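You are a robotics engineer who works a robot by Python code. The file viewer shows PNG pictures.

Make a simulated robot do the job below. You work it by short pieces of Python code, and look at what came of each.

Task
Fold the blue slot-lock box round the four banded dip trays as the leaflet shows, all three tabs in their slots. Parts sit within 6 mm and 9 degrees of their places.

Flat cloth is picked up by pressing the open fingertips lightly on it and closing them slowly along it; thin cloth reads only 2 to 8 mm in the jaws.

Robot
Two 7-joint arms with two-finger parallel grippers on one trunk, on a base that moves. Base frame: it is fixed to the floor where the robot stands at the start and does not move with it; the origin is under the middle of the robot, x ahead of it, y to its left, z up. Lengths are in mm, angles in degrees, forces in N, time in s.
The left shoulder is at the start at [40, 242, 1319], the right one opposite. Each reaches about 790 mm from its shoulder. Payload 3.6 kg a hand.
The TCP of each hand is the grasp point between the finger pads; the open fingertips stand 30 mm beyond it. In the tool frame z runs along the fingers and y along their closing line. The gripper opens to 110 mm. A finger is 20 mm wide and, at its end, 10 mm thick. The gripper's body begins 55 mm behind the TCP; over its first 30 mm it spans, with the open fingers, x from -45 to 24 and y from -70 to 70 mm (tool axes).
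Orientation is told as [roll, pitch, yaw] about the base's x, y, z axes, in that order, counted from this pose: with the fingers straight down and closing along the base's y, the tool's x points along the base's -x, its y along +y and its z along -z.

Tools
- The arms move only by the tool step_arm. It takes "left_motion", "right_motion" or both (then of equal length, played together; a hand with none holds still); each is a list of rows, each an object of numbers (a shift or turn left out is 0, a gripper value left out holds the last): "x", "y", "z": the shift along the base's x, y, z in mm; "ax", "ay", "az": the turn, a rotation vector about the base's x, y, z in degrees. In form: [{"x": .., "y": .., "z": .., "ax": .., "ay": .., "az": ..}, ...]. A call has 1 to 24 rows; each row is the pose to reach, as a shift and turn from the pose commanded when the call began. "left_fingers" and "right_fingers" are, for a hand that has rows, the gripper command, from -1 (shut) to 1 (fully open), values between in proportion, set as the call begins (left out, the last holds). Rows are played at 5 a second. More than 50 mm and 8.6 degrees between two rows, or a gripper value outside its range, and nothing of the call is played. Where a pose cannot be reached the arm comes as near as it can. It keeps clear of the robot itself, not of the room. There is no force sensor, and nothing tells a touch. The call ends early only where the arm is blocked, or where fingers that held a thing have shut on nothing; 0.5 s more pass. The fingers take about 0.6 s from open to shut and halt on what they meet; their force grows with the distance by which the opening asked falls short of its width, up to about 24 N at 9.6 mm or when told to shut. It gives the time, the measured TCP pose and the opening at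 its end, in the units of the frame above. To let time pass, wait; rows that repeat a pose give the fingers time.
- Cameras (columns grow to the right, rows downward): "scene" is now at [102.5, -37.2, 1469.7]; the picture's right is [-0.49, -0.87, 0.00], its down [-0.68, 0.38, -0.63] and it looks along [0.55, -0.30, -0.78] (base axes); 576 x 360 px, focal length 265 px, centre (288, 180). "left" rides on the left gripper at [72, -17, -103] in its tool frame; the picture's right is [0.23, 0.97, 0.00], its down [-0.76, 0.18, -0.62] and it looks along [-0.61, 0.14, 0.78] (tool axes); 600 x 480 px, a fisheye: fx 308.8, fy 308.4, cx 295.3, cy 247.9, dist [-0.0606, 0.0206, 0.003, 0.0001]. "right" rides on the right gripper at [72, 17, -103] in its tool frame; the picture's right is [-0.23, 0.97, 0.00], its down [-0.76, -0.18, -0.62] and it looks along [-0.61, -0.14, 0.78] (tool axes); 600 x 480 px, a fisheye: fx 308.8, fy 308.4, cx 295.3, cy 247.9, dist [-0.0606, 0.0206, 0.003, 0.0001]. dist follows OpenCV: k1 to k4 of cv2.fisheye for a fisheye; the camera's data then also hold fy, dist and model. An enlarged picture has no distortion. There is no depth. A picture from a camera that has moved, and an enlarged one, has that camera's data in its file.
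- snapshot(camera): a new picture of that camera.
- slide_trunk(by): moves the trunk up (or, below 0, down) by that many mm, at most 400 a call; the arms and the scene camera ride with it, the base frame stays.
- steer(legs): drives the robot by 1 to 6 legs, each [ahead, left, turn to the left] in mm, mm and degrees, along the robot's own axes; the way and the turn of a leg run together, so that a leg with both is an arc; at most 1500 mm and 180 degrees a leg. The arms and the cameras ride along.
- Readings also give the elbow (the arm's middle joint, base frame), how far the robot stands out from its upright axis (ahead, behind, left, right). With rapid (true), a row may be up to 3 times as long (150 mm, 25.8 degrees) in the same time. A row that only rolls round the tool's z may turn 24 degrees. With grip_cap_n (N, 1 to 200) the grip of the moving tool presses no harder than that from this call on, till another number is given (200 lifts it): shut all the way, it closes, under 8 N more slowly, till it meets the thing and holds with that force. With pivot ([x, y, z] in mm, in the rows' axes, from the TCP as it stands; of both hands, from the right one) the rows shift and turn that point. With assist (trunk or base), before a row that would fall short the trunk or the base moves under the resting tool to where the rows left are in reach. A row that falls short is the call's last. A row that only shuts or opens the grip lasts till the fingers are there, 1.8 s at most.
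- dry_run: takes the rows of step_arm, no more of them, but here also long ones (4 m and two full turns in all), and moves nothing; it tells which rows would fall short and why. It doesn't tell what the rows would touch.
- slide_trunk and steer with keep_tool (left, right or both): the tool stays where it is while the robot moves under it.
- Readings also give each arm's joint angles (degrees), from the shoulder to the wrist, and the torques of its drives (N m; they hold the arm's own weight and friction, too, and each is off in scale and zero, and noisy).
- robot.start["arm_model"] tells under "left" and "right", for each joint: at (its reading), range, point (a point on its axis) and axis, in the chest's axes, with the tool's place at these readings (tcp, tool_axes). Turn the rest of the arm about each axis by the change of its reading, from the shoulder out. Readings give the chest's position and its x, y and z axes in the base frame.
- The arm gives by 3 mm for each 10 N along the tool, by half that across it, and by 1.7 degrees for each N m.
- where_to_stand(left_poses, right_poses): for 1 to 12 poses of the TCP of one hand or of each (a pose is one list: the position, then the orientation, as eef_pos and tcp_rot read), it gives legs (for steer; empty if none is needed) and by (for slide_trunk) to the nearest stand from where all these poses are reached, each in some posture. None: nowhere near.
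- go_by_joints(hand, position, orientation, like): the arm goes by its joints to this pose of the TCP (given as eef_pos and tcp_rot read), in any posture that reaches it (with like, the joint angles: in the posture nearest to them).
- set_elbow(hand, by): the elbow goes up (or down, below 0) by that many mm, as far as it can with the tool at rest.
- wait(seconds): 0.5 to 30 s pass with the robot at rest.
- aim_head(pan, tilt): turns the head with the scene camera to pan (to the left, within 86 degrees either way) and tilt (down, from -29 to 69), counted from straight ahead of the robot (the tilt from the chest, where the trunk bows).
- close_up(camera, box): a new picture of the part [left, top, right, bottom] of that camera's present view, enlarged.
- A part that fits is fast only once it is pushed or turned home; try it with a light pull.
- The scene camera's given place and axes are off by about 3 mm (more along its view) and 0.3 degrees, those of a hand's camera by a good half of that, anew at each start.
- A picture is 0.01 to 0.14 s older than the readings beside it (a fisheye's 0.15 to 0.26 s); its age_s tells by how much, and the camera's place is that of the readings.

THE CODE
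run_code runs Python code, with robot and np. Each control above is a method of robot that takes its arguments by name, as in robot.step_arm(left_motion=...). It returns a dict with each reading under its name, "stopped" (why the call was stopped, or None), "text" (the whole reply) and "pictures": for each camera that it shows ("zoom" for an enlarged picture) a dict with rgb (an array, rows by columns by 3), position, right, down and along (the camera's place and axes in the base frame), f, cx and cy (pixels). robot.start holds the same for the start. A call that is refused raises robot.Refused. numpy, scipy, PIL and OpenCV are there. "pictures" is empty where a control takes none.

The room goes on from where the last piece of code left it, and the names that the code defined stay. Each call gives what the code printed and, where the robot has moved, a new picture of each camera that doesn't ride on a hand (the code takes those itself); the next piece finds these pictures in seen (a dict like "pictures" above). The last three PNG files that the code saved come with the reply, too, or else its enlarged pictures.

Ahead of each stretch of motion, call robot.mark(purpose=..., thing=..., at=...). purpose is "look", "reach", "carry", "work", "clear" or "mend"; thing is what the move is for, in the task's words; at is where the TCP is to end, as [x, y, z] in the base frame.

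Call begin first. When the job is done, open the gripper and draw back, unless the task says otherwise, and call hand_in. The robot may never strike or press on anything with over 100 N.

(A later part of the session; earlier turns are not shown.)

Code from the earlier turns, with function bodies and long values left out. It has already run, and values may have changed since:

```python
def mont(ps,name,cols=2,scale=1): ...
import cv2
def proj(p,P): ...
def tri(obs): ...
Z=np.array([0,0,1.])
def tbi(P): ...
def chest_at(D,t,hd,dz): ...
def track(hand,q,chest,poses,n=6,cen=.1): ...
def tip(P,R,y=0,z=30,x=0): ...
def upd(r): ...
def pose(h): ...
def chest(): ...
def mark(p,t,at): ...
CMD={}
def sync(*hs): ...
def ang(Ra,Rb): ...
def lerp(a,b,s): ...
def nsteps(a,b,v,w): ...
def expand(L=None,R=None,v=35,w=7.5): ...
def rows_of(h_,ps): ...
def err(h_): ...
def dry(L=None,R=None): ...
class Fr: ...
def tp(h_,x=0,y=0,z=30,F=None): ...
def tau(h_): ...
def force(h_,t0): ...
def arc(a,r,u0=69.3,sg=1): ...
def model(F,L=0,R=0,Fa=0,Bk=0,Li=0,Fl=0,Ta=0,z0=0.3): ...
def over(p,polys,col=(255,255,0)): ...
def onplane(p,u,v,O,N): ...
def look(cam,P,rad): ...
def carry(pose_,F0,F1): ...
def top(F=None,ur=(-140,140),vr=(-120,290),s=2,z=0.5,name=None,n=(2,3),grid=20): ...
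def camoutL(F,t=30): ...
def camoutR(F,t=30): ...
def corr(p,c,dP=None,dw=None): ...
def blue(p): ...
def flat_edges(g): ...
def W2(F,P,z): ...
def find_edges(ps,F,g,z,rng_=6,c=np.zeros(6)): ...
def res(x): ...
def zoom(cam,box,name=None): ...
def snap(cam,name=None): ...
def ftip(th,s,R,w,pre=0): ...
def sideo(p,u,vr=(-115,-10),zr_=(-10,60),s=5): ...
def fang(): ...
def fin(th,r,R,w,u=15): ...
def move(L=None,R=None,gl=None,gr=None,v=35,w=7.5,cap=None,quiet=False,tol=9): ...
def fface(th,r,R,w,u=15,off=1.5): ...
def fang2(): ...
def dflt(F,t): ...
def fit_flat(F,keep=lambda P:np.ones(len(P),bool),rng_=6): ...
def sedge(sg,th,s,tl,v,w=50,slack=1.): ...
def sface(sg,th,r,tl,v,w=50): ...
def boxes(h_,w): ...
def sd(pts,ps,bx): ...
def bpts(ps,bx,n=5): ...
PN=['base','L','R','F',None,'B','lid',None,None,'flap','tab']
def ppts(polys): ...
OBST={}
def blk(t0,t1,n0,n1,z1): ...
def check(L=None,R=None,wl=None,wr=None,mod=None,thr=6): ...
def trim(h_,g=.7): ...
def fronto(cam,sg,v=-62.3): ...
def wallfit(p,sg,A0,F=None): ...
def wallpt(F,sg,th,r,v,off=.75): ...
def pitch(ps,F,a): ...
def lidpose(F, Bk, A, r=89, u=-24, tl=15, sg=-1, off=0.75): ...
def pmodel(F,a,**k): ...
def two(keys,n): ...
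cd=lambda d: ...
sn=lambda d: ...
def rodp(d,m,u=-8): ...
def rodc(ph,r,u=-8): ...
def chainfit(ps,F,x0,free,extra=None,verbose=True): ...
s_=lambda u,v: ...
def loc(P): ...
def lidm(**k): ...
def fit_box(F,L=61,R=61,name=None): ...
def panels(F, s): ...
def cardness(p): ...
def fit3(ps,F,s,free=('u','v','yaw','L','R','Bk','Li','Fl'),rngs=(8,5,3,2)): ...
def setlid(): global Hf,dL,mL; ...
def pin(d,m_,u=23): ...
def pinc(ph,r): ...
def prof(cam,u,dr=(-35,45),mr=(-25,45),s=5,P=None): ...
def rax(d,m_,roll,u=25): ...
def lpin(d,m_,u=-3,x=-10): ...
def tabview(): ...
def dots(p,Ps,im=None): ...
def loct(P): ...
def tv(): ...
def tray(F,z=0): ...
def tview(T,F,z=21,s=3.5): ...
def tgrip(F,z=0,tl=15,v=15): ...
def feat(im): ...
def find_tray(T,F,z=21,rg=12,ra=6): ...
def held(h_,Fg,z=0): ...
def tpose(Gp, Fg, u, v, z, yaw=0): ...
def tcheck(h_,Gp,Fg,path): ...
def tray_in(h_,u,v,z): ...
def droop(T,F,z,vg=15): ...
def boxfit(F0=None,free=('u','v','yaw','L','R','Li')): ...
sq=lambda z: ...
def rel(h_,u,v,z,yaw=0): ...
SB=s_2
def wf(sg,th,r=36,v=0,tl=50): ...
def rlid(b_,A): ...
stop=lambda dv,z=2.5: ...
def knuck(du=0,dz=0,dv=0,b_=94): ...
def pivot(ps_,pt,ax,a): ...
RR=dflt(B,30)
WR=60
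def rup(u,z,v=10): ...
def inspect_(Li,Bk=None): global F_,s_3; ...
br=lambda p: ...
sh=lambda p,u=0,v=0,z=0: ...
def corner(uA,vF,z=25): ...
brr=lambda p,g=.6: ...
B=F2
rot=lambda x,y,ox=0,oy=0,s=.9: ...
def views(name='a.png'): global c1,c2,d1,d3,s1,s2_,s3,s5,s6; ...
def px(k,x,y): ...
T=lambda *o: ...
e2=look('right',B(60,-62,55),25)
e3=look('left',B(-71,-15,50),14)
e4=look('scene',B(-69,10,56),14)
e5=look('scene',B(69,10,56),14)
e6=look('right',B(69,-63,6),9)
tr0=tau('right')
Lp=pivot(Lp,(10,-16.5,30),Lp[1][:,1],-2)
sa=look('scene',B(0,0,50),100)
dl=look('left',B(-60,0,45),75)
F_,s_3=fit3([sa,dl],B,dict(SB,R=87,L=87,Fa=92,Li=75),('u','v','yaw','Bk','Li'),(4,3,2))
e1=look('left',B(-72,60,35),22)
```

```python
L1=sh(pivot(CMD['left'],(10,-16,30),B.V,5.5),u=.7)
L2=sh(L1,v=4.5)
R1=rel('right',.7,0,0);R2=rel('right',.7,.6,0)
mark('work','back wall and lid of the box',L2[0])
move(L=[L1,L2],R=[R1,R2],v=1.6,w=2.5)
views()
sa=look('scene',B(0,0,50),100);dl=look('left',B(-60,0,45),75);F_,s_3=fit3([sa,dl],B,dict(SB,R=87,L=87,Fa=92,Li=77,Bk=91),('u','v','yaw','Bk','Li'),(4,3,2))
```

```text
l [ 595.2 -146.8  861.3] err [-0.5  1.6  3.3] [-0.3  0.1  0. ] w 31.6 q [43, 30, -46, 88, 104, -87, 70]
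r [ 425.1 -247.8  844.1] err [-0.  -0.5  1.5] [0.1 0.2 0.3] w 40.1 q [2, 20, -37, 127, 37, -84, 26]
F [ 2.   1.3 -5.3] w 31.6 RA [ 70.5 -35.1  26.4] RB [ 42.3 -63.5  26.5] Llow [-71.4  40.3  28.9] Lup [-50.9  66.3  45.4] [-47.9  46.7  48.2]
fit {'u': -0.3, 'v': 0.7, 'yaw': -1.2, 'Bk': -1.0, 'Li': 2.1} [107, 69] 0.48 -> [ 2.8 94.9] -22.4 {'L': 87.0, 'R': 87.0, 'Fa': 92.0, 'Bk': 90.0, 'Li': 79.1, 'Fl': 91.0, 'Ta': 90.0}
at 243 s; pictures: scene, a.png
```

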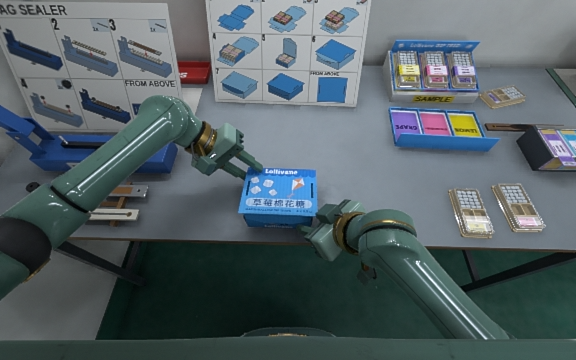

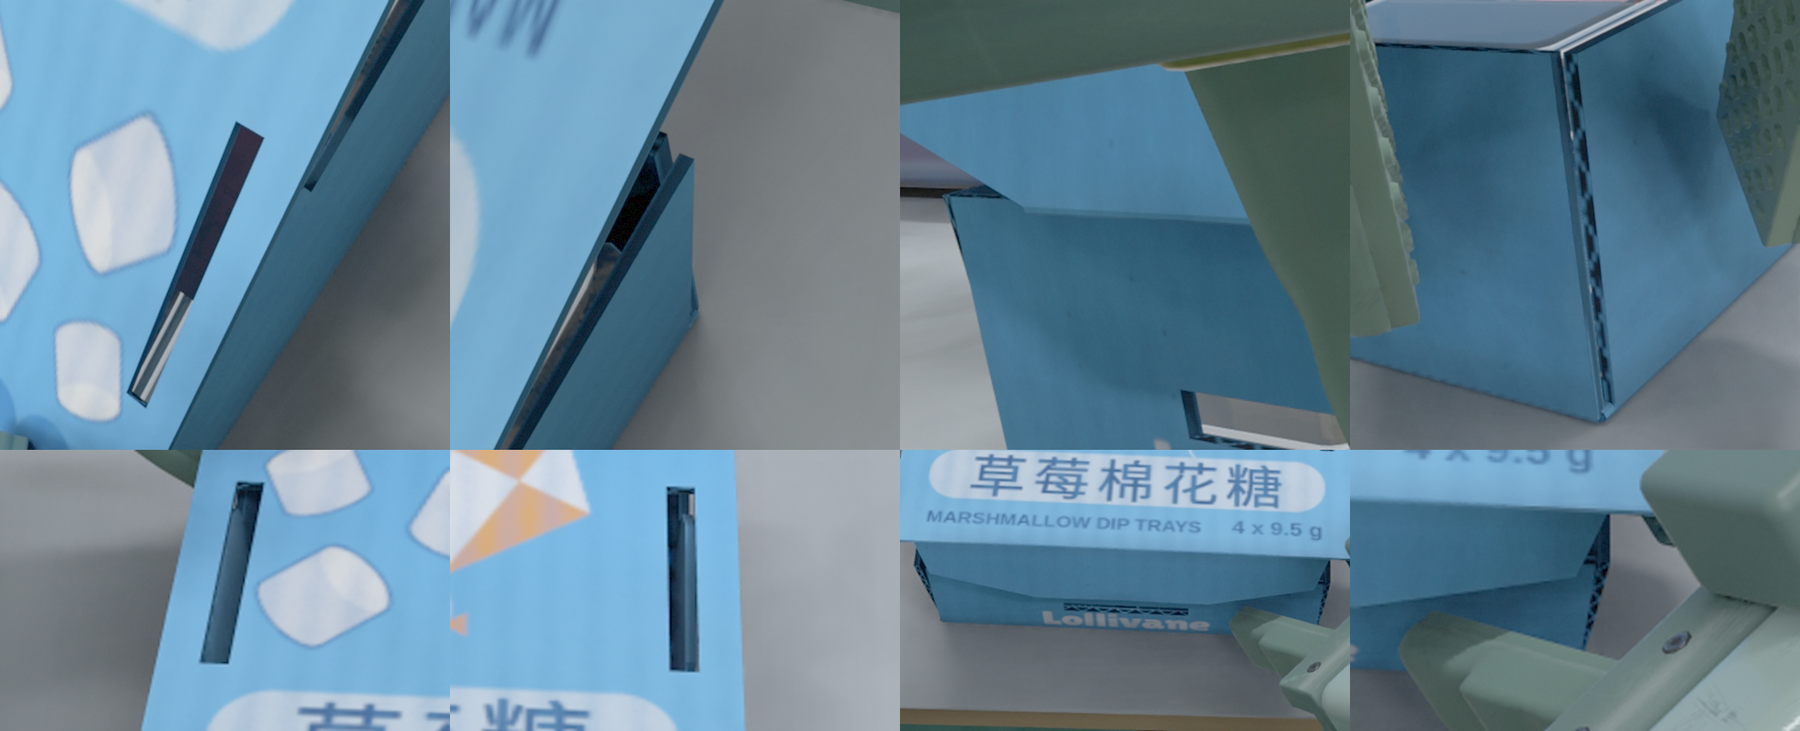

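```python
print('ftl',B.inv(onplane(*px('c1',948,198),B(-69.8,0,0),B.U)).round(1),'flap',T(('c1',1025,211),('s1',1036,597)),B.inv(onplane(*px('c1',1025,211),B(-30.5,0,0),B.U)).round(1))
print('stl',B.inv(onplane(*px('d1',694,159),B(0,0,44),Z)).round(1),'fbl',B.inv(onplane(*px('d1',699,312),B(0,0,-1),Z)).round(1),'ftl',B.inv(onplane(*px('d1',667,134),B(0,0,45),Z)).round(1))
e4=look('scene',B(-69,3,56),18);e5=look('scene',B(69,3,56),18);e6=look('scene',B(-68,-62,35),16);e7=look('scene',B(68,-62,35),16)
mont([brr(e4,.45),brr(e5,.45),brr(e6,.45),brr(e7,.45)],'a.png',2,1.4)
print(force('right',tr0))
```

```text
ftl [-69.8 -59.5  45.3] flap [-30.1 -70.6  47.7] [-30.5 -70.2  47.7]
stl [-75.  -59.4  44. ] fbl [-71.  -61.8  -1. ] ftl [-71.1 -60.2  45. ]
[ 1.   2.8 -1.3]
at 243 s; pictures: a.png
```

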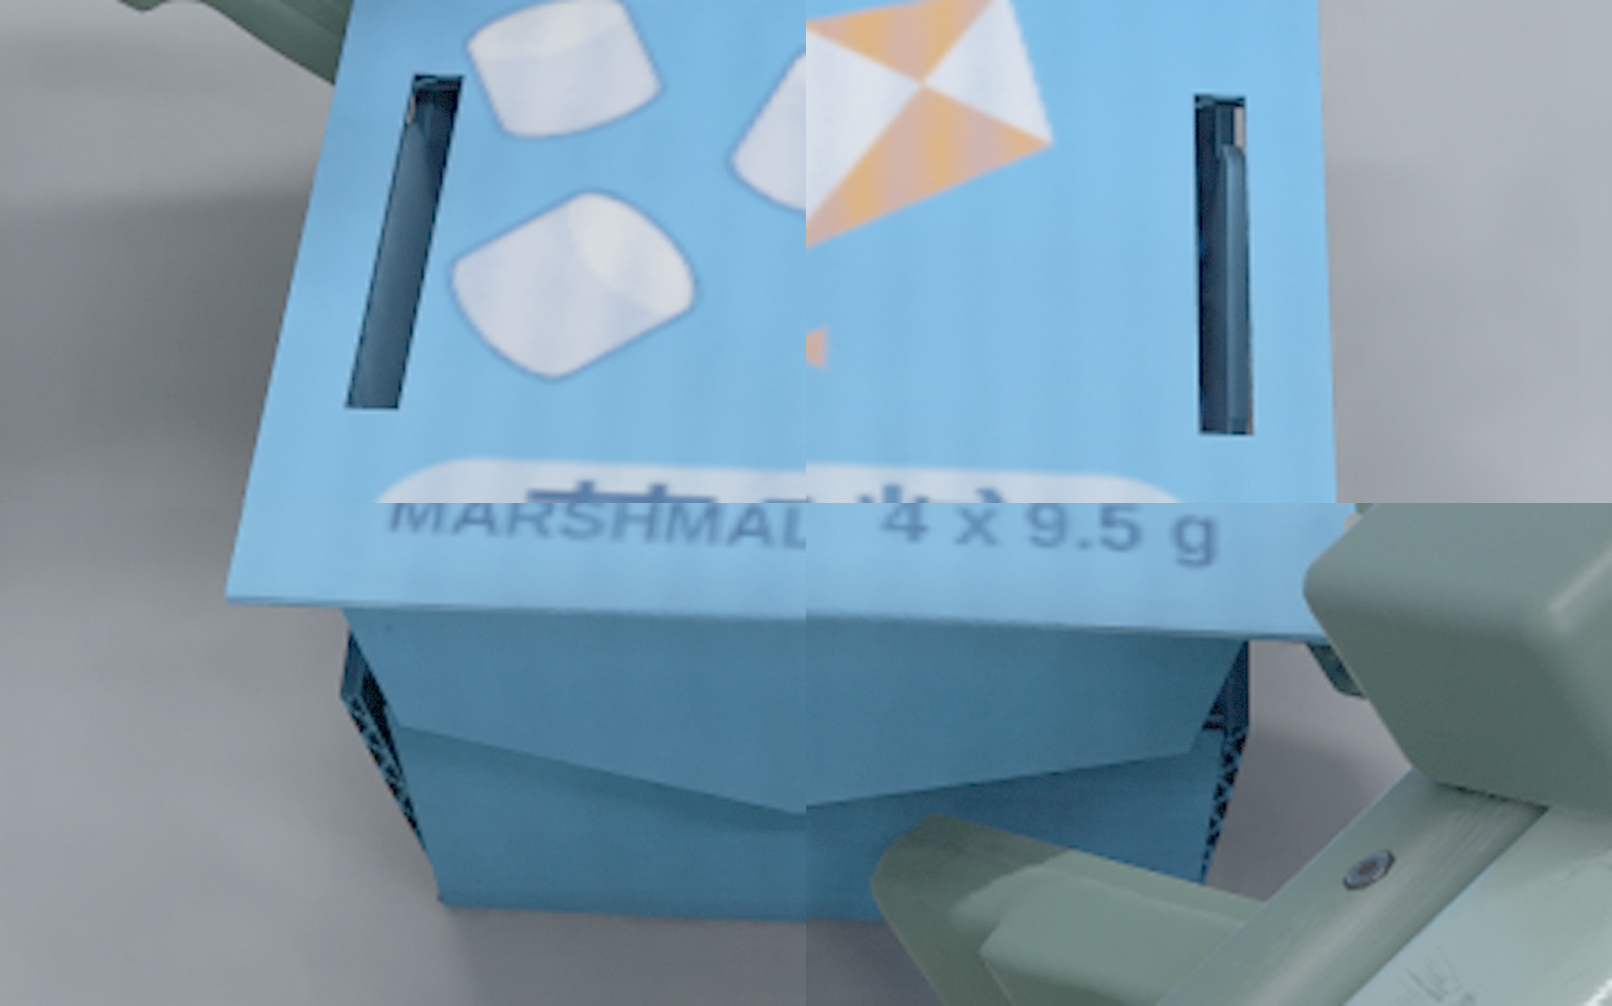

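```python
B=Fr(B(-.5,.6),B.yaw-.9);SB.update(Bk=90,Li=79,L=88,R=89,Fa=92)
L1=sh(pivot(CMD['left'],(10,-15.5,30),B.V,-5),v=-.6)
mark('work','left side wall and its tab',L1[0])
move(L=L1,v=1.6,w=1.8)
views()
```

```text
l [ 596.3 -147.2  858.4] err [0.8 0.1 3.2] [-0.3 -0.2 -0. ] w 32.2 q [41, 29, -44, 86, 106, -85, 64]
F [ 1.1 -1.3 -4.3] w 32.2 RA [ 71.7 -34.   26.8] RB [ 43.9 -62.8  26.9] Llow [-69.   39.9  26.9] Lup [-50.3  66.1  45. ] [-47.3  46.5  48. ]
at 243 s; pictures: scene, a.png
```

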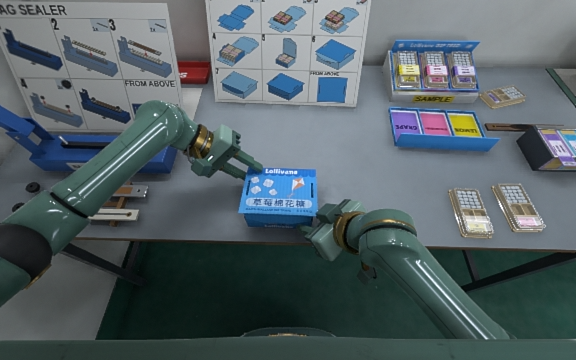

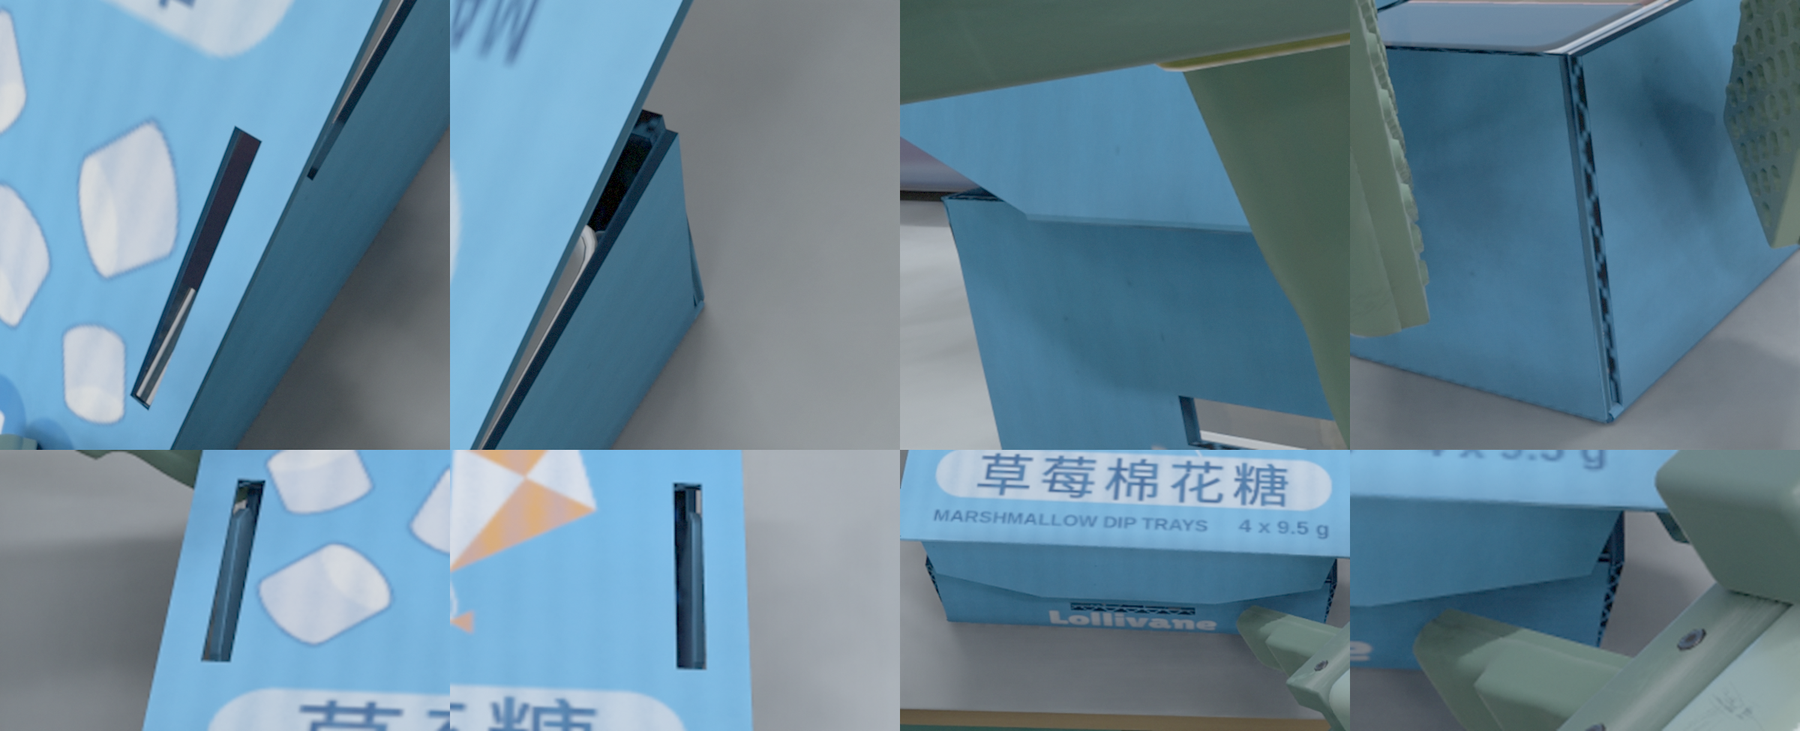

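```python
print('ftl',B.inv(onplane(*px('c1',947,199),B(-69.3,0,0),B.U)).round(1),'flap',T(('c1',1028,220),('s1',1044,596)),B.inv(onplane(*px('c1',1028,220),B(-30,0,0),B.U)).round(1))
print('stl',B.inv(onplane(*px('d1',679,134),B(0,0,44),Z)).round(1),'fbl',B.inv(onplane(*px('d1',705,301),B(0,0,-1),Z)).round(1),'ftl',B.inv(onplane(*px('d1',662,116),B(0,0,45),Z)).round(1))
print('ft',B.inv(onplane(*px('c2',1560,55),B(69.3,0,0),B.U)).round(1),'fb',B.inv(onplane(*px('c2',1608,422),B(69.3,0,0),B.U)).round(1))
e4=look('scene',B(-69,3,56),18);e5=look('scene',B(69,3,56),18);e6=look('right',B(-14,-66,46),11);e7=look('scene',B(-50,50,50),18)
mont([brr(e4,.45),brr(e5,.45),brr(e6,.6)[::-1,::-1][120:480],brr(e7,.45)],'a.png',2,1.4)
print(force('right',tr0))
```

```text
ftl [-69.3 -60.8  44.9] flap [-28.  -71.3  46.7] [-30.  -70.6  46.3]
stl [-72.4 -60.6  44. ] fbl [-68.2 -63.3  -1. ] ftl [-69.9 -61.1  45. ]
ft [ 69.3 -61.2  45.8] fb [ 69.3 -62.8   1.3]
[ 0.7  2.7 -1.5]
at 243 s; pictures: a.png
```

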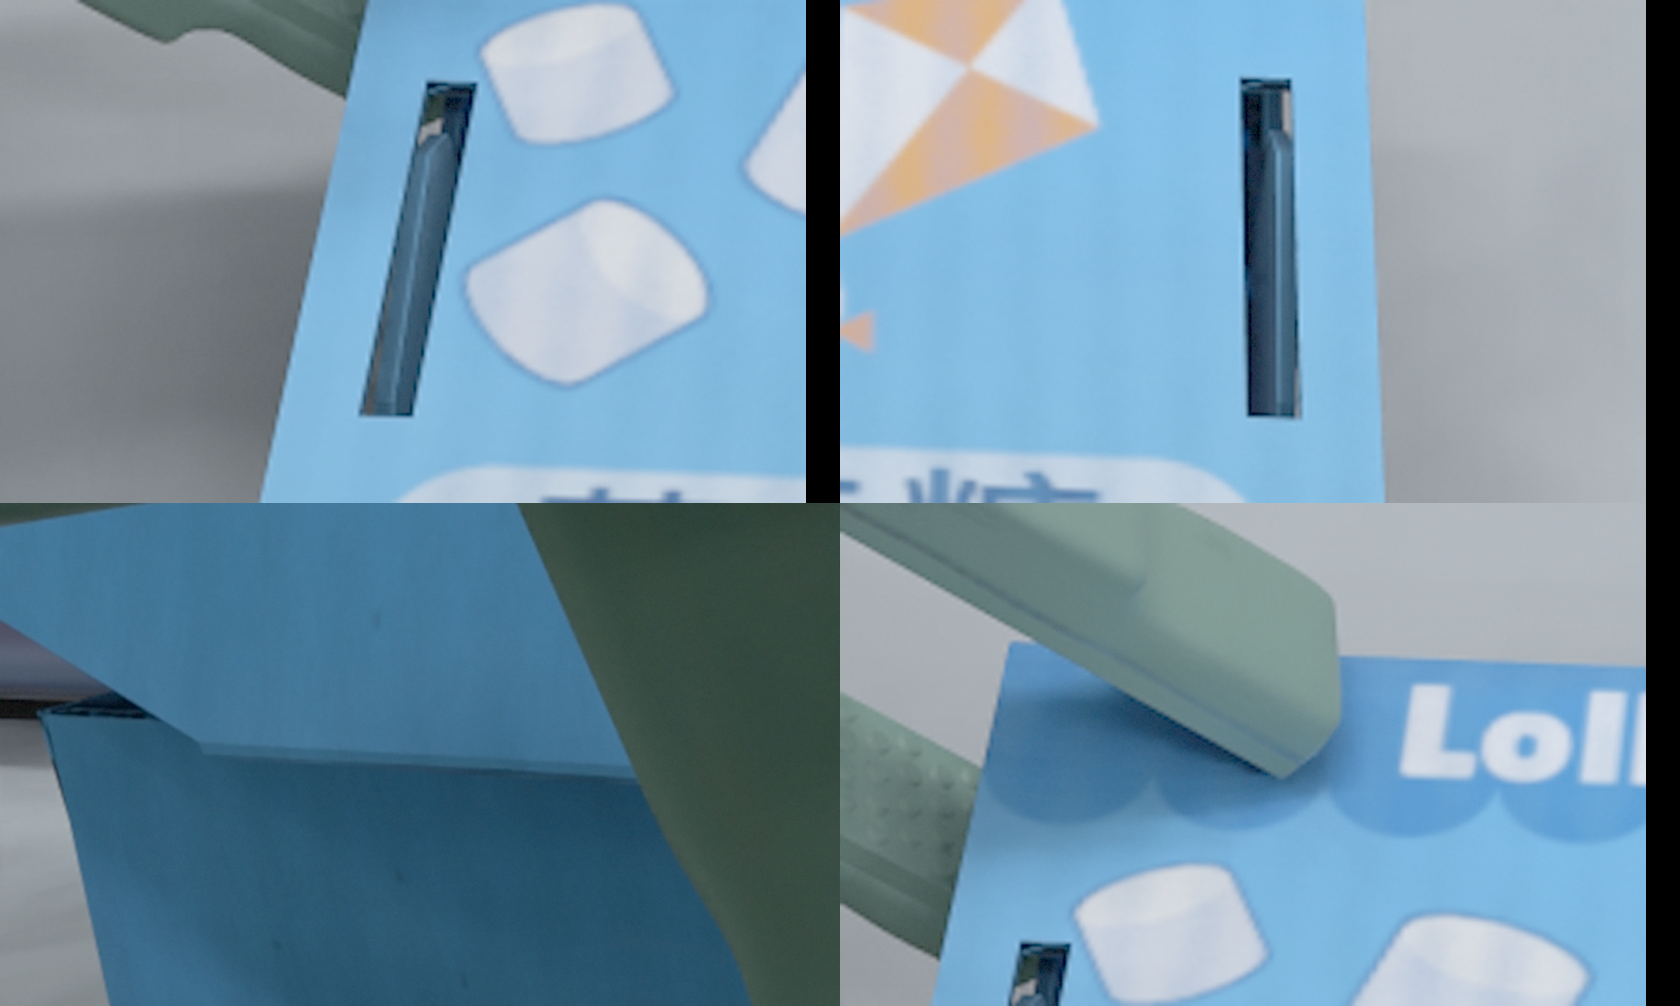

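```python
L1=sh(pivot(CMD['left'],(10,-15.5,30),CMD['left'][1][:,1],-5),z=-1.5)
mark('work','lid of the box',L1[0])
move(L=L1,v=1.6,w=1.8)
views()
```

```text
l [ 593.6 -145.7  859.9] err [0.5 0.5 5.3] [-1.   0.1  0.3] w 32.5 q [38, 31, -43, 91, 100, -80, 66]
F [-0.  -1.6 -6.5] w 32.5 RA [ 71.8 -33.9  26.8] RB [ 44.  -62.7  26.9] Llow [-68.8  39.5  27.6] Lup [-51.7  65.6  47.2] [-47.4  46.2  49. ]
at 244 s; pictures: scene, a.png
```

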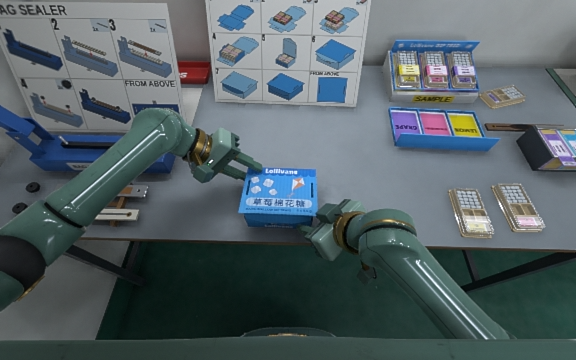

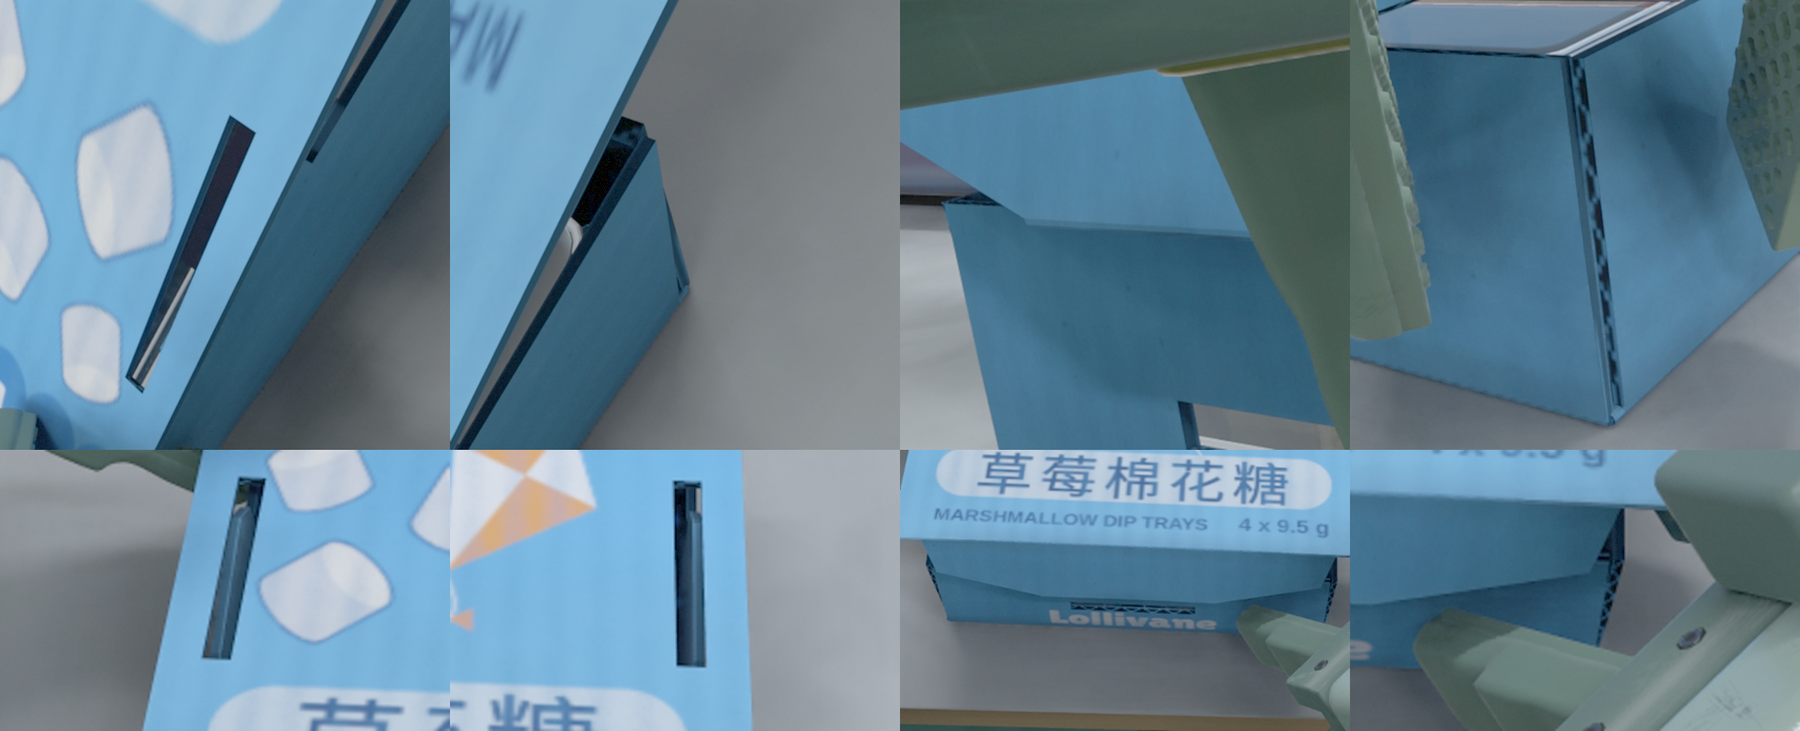

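```python
R1=pivot(CMD['right'],(-10,-20,30),Z,3.5);R2=sh(R1,u=-.8)
L1=rel('left',0,-.6,0)
mark('work','side tabs into the lid slots',R2[0])
move(L=[L1,L1],R=[R1,R2],v=1.6,w=1.8)
views()
```

```text
l [ 593.1 -145.9  860.2] err [0.5 0.1 5.6] [-0.6 -0.1  0.3] w 32.3 q [38, 31, -43, 92, 99, -80, 66]
r [ 426.5 -250.5  845.2] err [ 1.5 -1.9  2.6] [-0.1  0.2 -0.2] w 40.1 q [4, 22, -37, 127, 41, -83, 23]
F [ 1.  -1.9 -7.3] w 32.3 RA [ 71.9 -32.5  27.6] RB [ 45.7 -62.8  27.6] Llow [-68.6  39.2  27.8] Lup [-51.4  65.3  47.3] [-47.1  45.9  49.1]
at 245 s; pictures: scene, a.png
```

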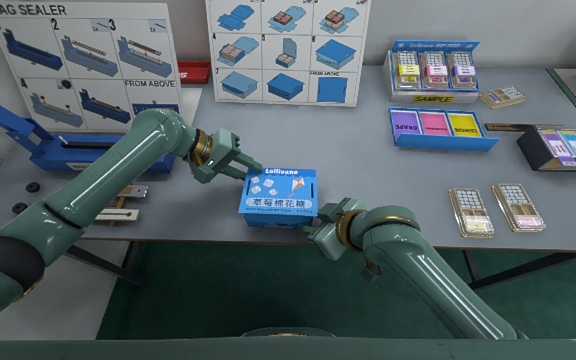

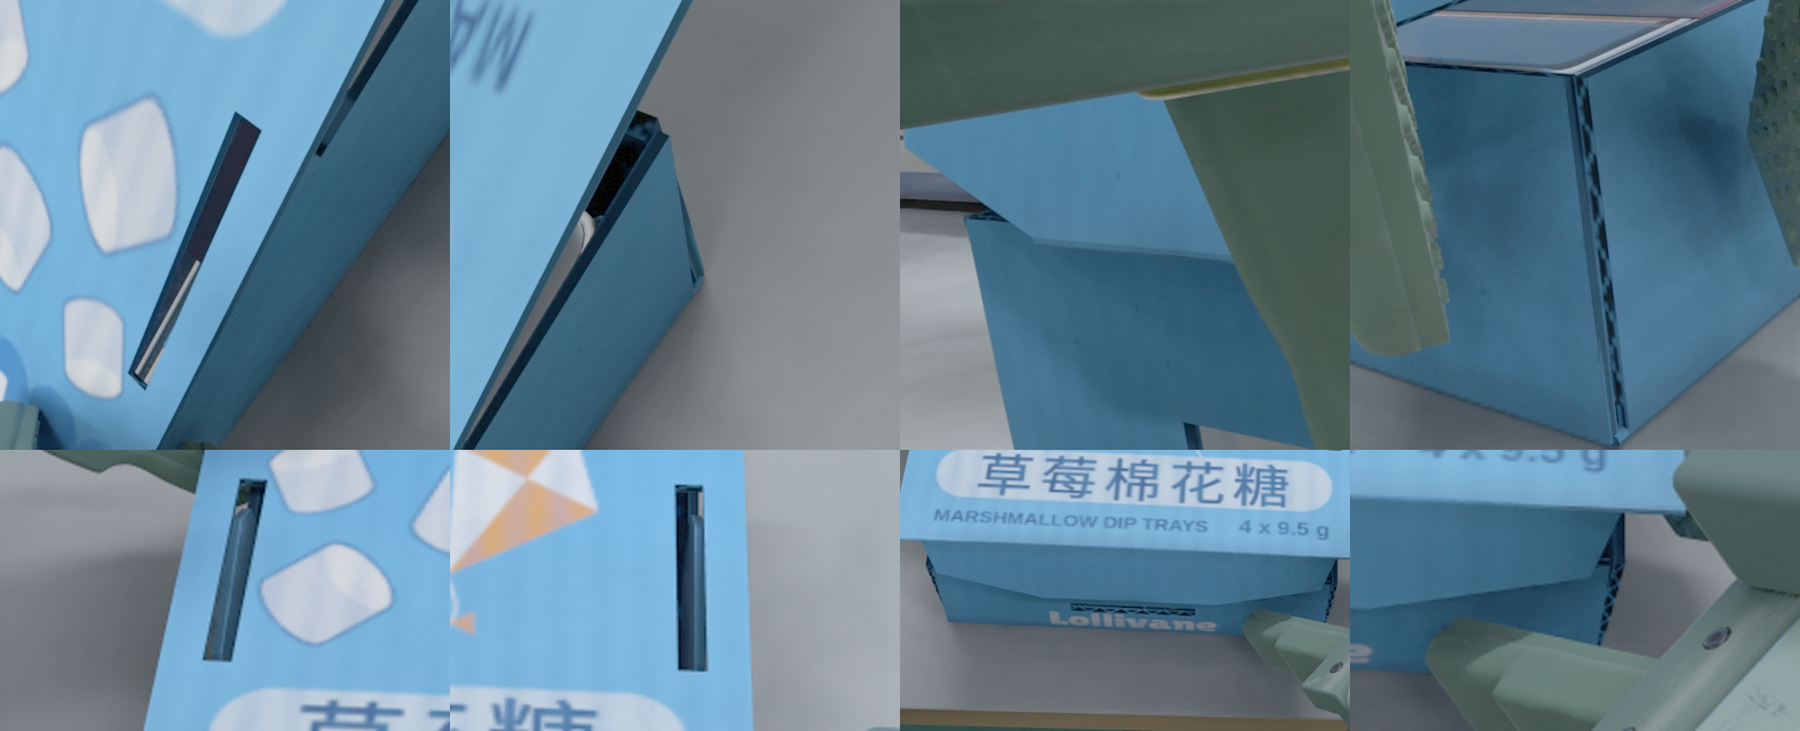

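```python
def avg(cam,P,r,n=4):
    ps=[look(cam,P,r) for i in range(n)];p=dict(ps[0]);p['rgb']=np.mean([np.asarray(q['rgb'],float) for q in ps],0);return p
def crop(p,P,hw,hh,s,g=.45,flip=False):
    c=proj(p,P)[0];im=cv2.getRectSubPix(brr(p,g).astype(np.float32),(2*hw,2*hh),(float(c[0]),float(c[1])))
    im=np.clip(cv2.resize(im,None,fx=s,fy=s,interpolation=cv2.INTER_CUBIC),0,255);return im[::-1,::-1] if flip else im
e4=avg('scene',B(-69,3,56),18);e5=avg('scene',B(69,3,56),18);e3=avg('left',B(-69,12,55),16)
e6=avg('scene',B(-68,-62,35),16);e7=avg('scene',B(68,-62,35),16);e8=avg('left',B(-69,-62,40),16)
mont([crop(e4,B(-69,3,58),50,140,3),crop(e5,B(70,3,58),50,140,3),crop(e6,B(-70,-62,28),37,105,4),crop(e7,B(70,-62,28),37,105,4),crop(e3,B(-69,12,56),100,280,1.5),crop(e8,B(-70,-62,40),100,280,1.5)],'a.png',6,1)
print(force('right',tr0))
print('ft',B.inv(onplane(*px('c2',1566,77),B(69.3,0,0),B.U)).round(1),'fb',B.inv(onplane(*px('c2',1612,445),B(69.3,0,0),B.U)).round(1))
```

```text
[ 1.8 -1.4  0.2]
ft [ 69.3 -61.1  43.2] fb [ 69.3 -63.   -1.1]
at 245 s; pictures: a.png
```

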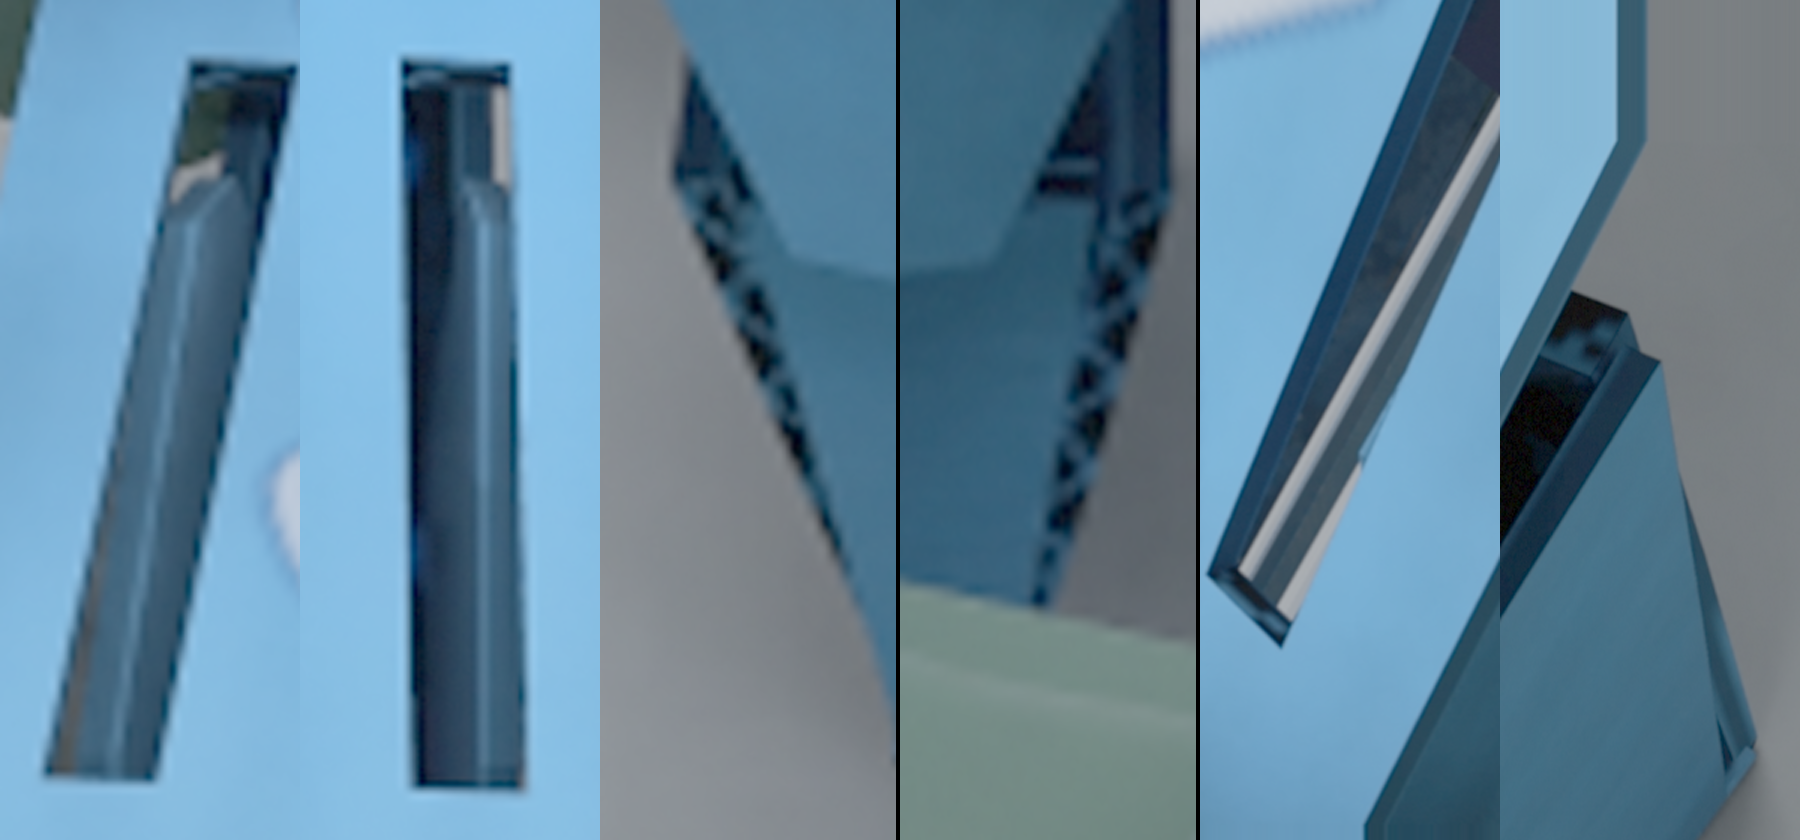

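```python
def slots(name='b.png'):
    e4=avg('scene',B(-69,3,56),18,2);e5=avg('scene',B(69,3,56),18,2);e3=avg('left',B(-69,12,55),16,1)
    e6=avg('scene',B(-68,-62,35),16,2);e7=avg('scene',B(68,-62,35),16,2);e8=avg('left',B(-69,-62,32),18,1)
    mont([crop(e4,B(-69,3,58),50,140,3),crop(e5,B(70,3,58),50,140,3),crop(e6,B(-70,-62,28),37,105,4),crop(e7,B(70,-62,28),37,105,4),crop(e3,B(-69,12,56),100,280,1.5),crop(e8,B(-70,-62,35),100,280,1.5)],name,6,.8)
R2=rel('right',-2.8,0,0)
L1=sh(pivot(CMD['left'],(10,-15.5,30),B.V,-2.5),u=1.2,v=-.4)
mark('work','side tabs into the lid slots',R2[0])
move(L=L1,R=R2,v=1.2,w=1.2)
views();slots();print(force('right',tr0))
```

```text
l [ 592.3 -145.2  857.8] err [0.4 1.3 4.7] [-0.5 -0.3  0.2] w 33.3 q [37, 31, -42, 90, 101, -78, 63]
r [ 425.5 -249.   844.3] err [-0.6 -3.   1.7] [ 0.1  0.2 -0.1] w 40.1 q [4, 22, -38, 127, 41, -83, 23]
F [ 3.1 -3.5 -5.5] w 33.3 RA [ 70.7 -34.1  26.6] RB [ 44.6 -64.3  26.8] Llow [-67.7  38.2  25.9] Lup [-51.3  64.3  46.2] [-47.1  44.8  48. ]
[-4.2  4.3 -1.1]
at 246 s; pictures: scene, a.png, b.png
```

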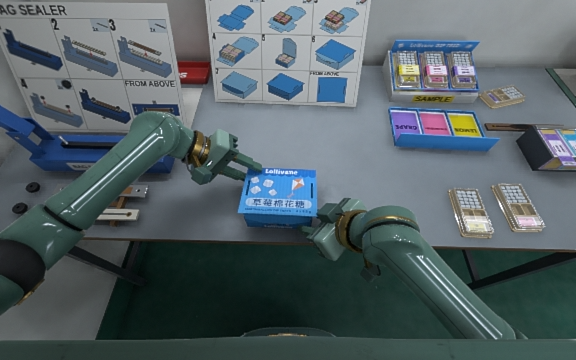

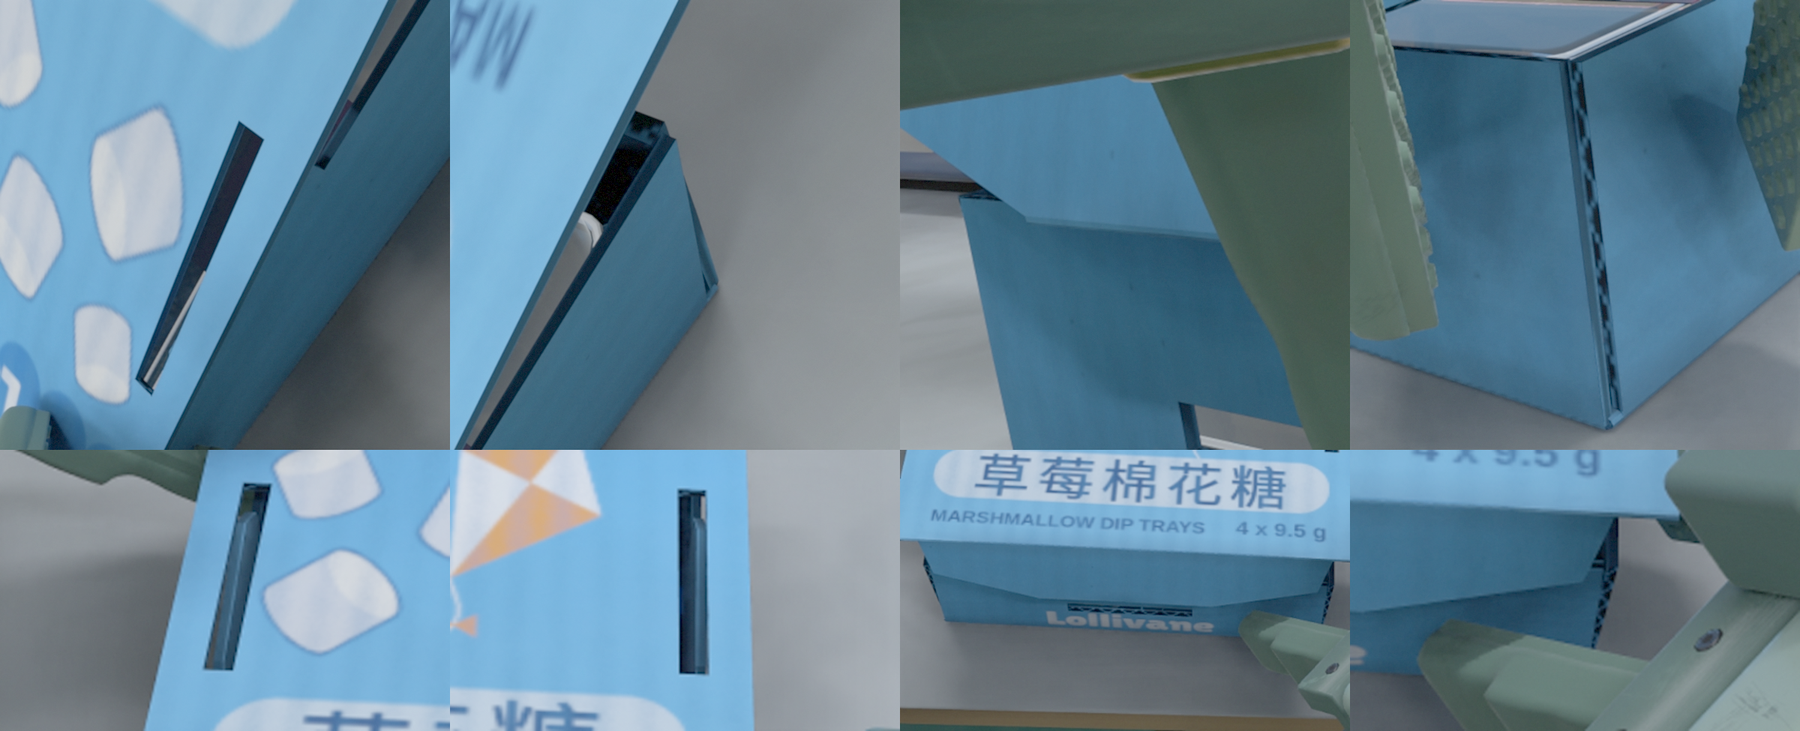

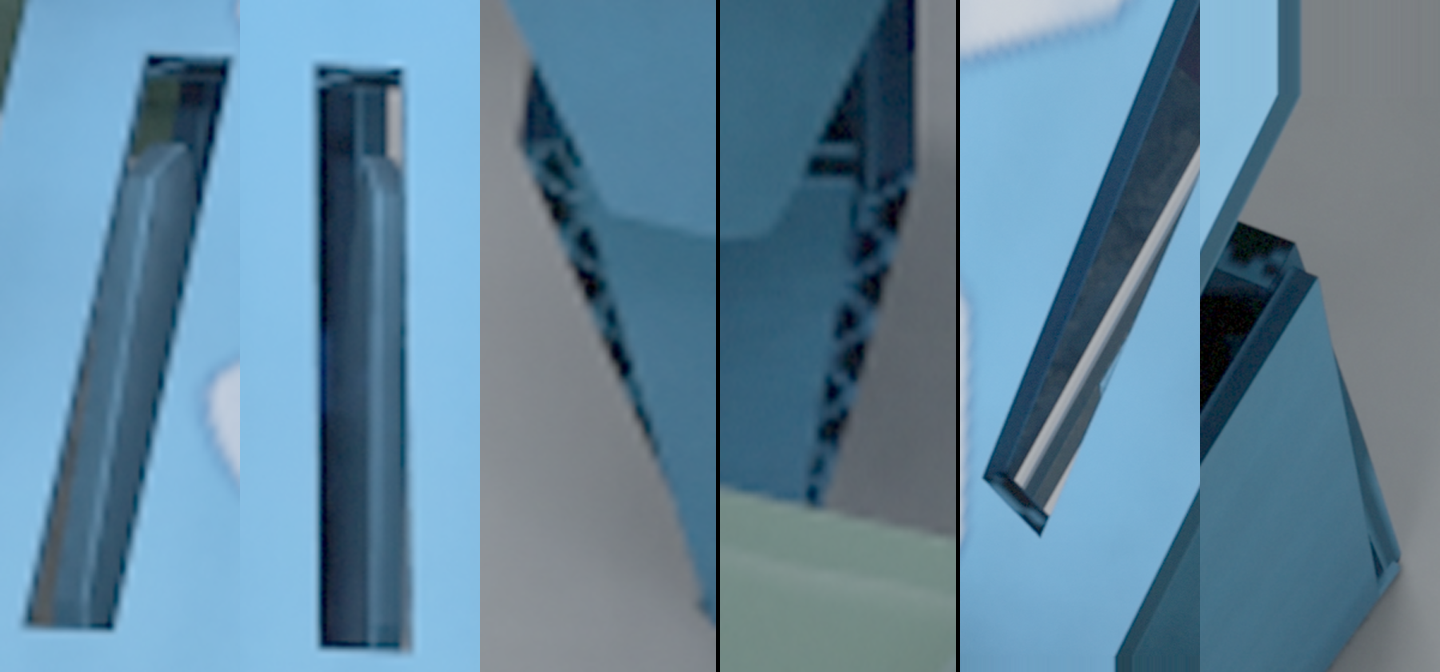

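```python
e1=look('right',B(66,-64,50),20);e2=look('scene',B(66,-64,50),22)
sa=look('scene',B(0,0,50),100);dl=look('left',B(-60,0,45),75);F_,s_3=fit3([sa,dl],B,dict(SB,R=87.5,L=87.5,Fa=92,Li=79,Bk=90,Fl=86),('u','v','yaw','Bk','Li'),(4,3,2))
mont([brr(e1,.5)[::-1,::-1],brr(e2,.5)],'a.png',2,1.5)
print((np.array([B.U,B.V,Z])@RR).round(2),WR)
print(OBST.keys(),PN)
```

```text
fit {'u': 0.8, 'v': -0.4, 'yaw': -0.6, 'Bk': -2.0, 'Li': 2.5} [109, 68] 0.34 -> [ 3.4 94.4] -22.7 {'L': 87.5, 'R': 87.5, 'Fa': 92.0, 'Bk': 88.0, 'Li': 81.5, 'Fl': 86.0, 'Ta': 90.0}
[[ 0.02 -0.87 -0.5 ]
 [-1.   -0.01 -0.01]
 [ 0.    0.5  -0.87]] 60
dict_keys(['sealer', 'parts', 'grape', 'leaflet']) ['base', 'L', 'R', 'F', None, 'B', 'lid', None, None, 'flap', 'tab']
at 246 s; pictures: a.png
```

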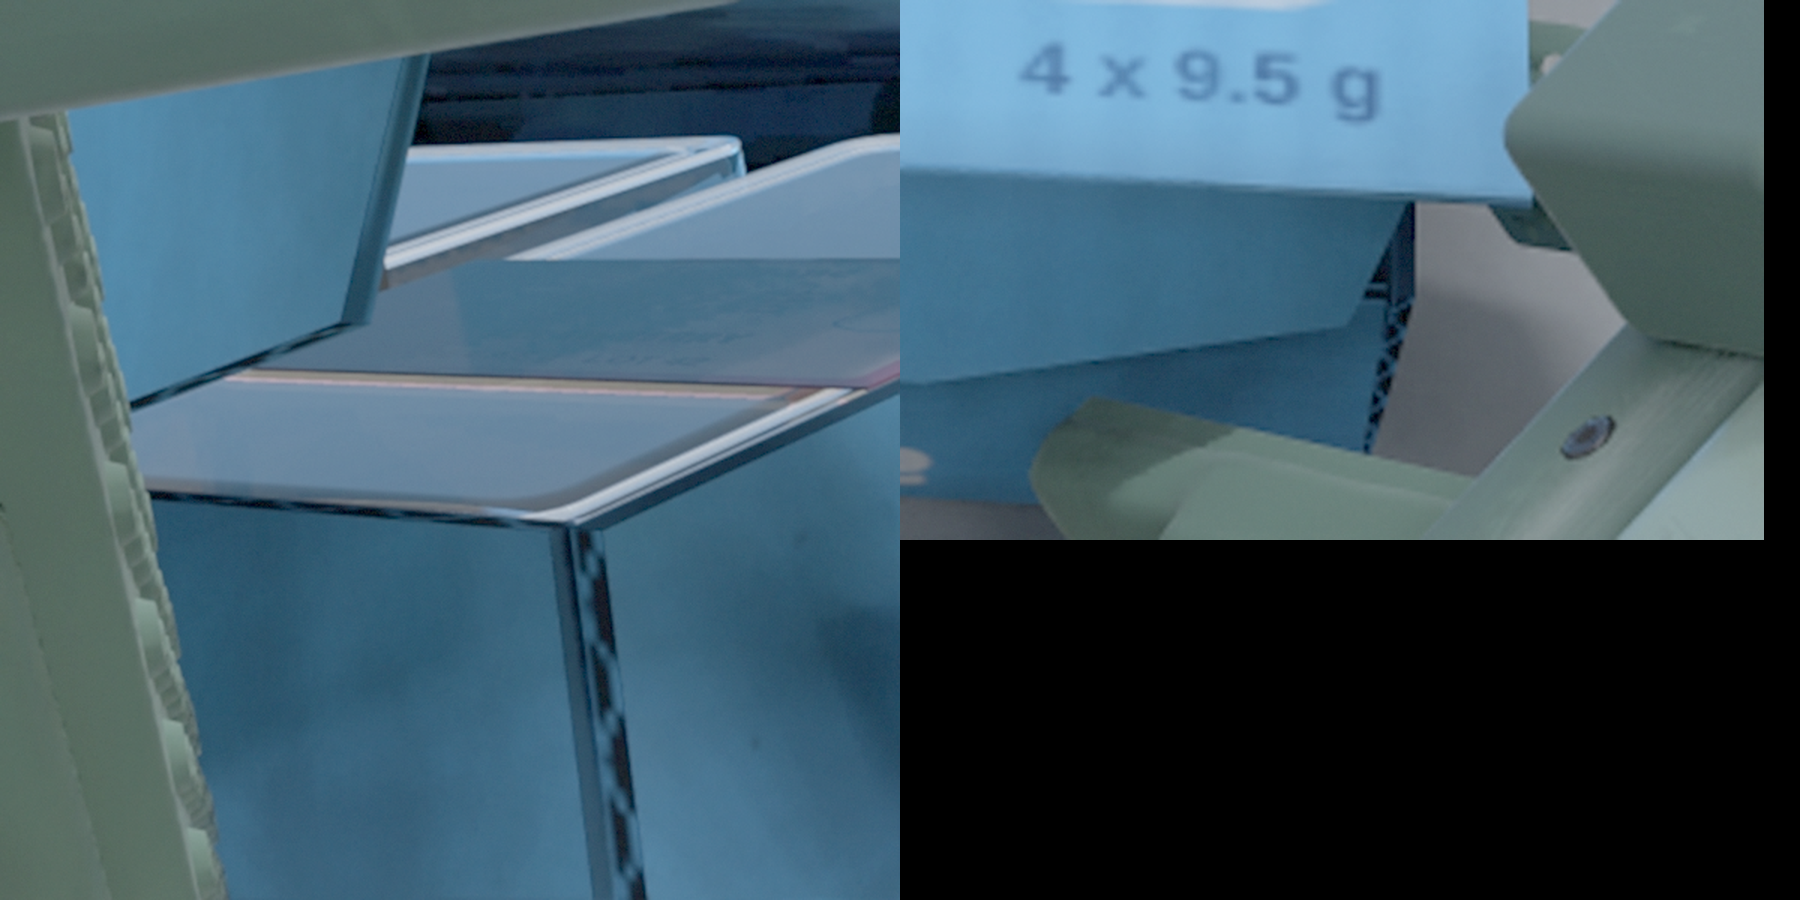

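```python
K=B.inv(tri([(e1,599-342/1.5,599-321/1.5),(e2,(1347-900)/1.5,326/1.5)])[0]);print('K',K.round(1))
print('ftr',B.inv(tri([(e1,599-552/1.5,599-529/1.5),(e2,(1385-900)/1.5,305/1.5)])[0]).round(1),'str',B.inv(tri([(e1,599-603/1.5,599-531/1.5),(e2,(1415-900)/1.5,298/1.5)])[0]).round(1))
R1=rel('right',3.3,0,0)
L1=sh(pivot(CMD['left'],(10,-15.5,30),B.V,5.5),u=-.8,z=1.0);L2=sh(L1,v=-1.6)
mark('work','lid and front wall of the box',L2[0])
move(L=[L1,L2],R=[R1,R1],v=1.6,w=2.5)
views();slots();print(force('right',tr0))
```

```text
K [ 65.6 -69.7  56.7]
ftr [ 69.7 -62.7  45.3] str [ 72.2 -61.9  45.2]
l [ 591.5 -145.3  862.6] err [1.2 0.8 5.3] [-0.7 -0.4  0.4] w 31.8 q [39, 31, -45, 94, 97, -81, 70]
r [ 425.8 -249.8  843.4] err [ 1.  -0.8  0.8] [0.3 0.1 0.2] w 39.9 q [4, 22, -37, 127, 41, -82, 23]
F [ 1.2 -2.5 -5.6] w 31.8 RA [ 71.2 -33.5  25.7] RB [ 45.2 -63.9  26. ] Llow [-70.2  37.6  29.5] Lup [-52.1  63.7  48.3] [-47.6  44.2  49.7]
[1.7 0.4 0.4]
at 247 s; pictures: scene, a.png, b.png
```

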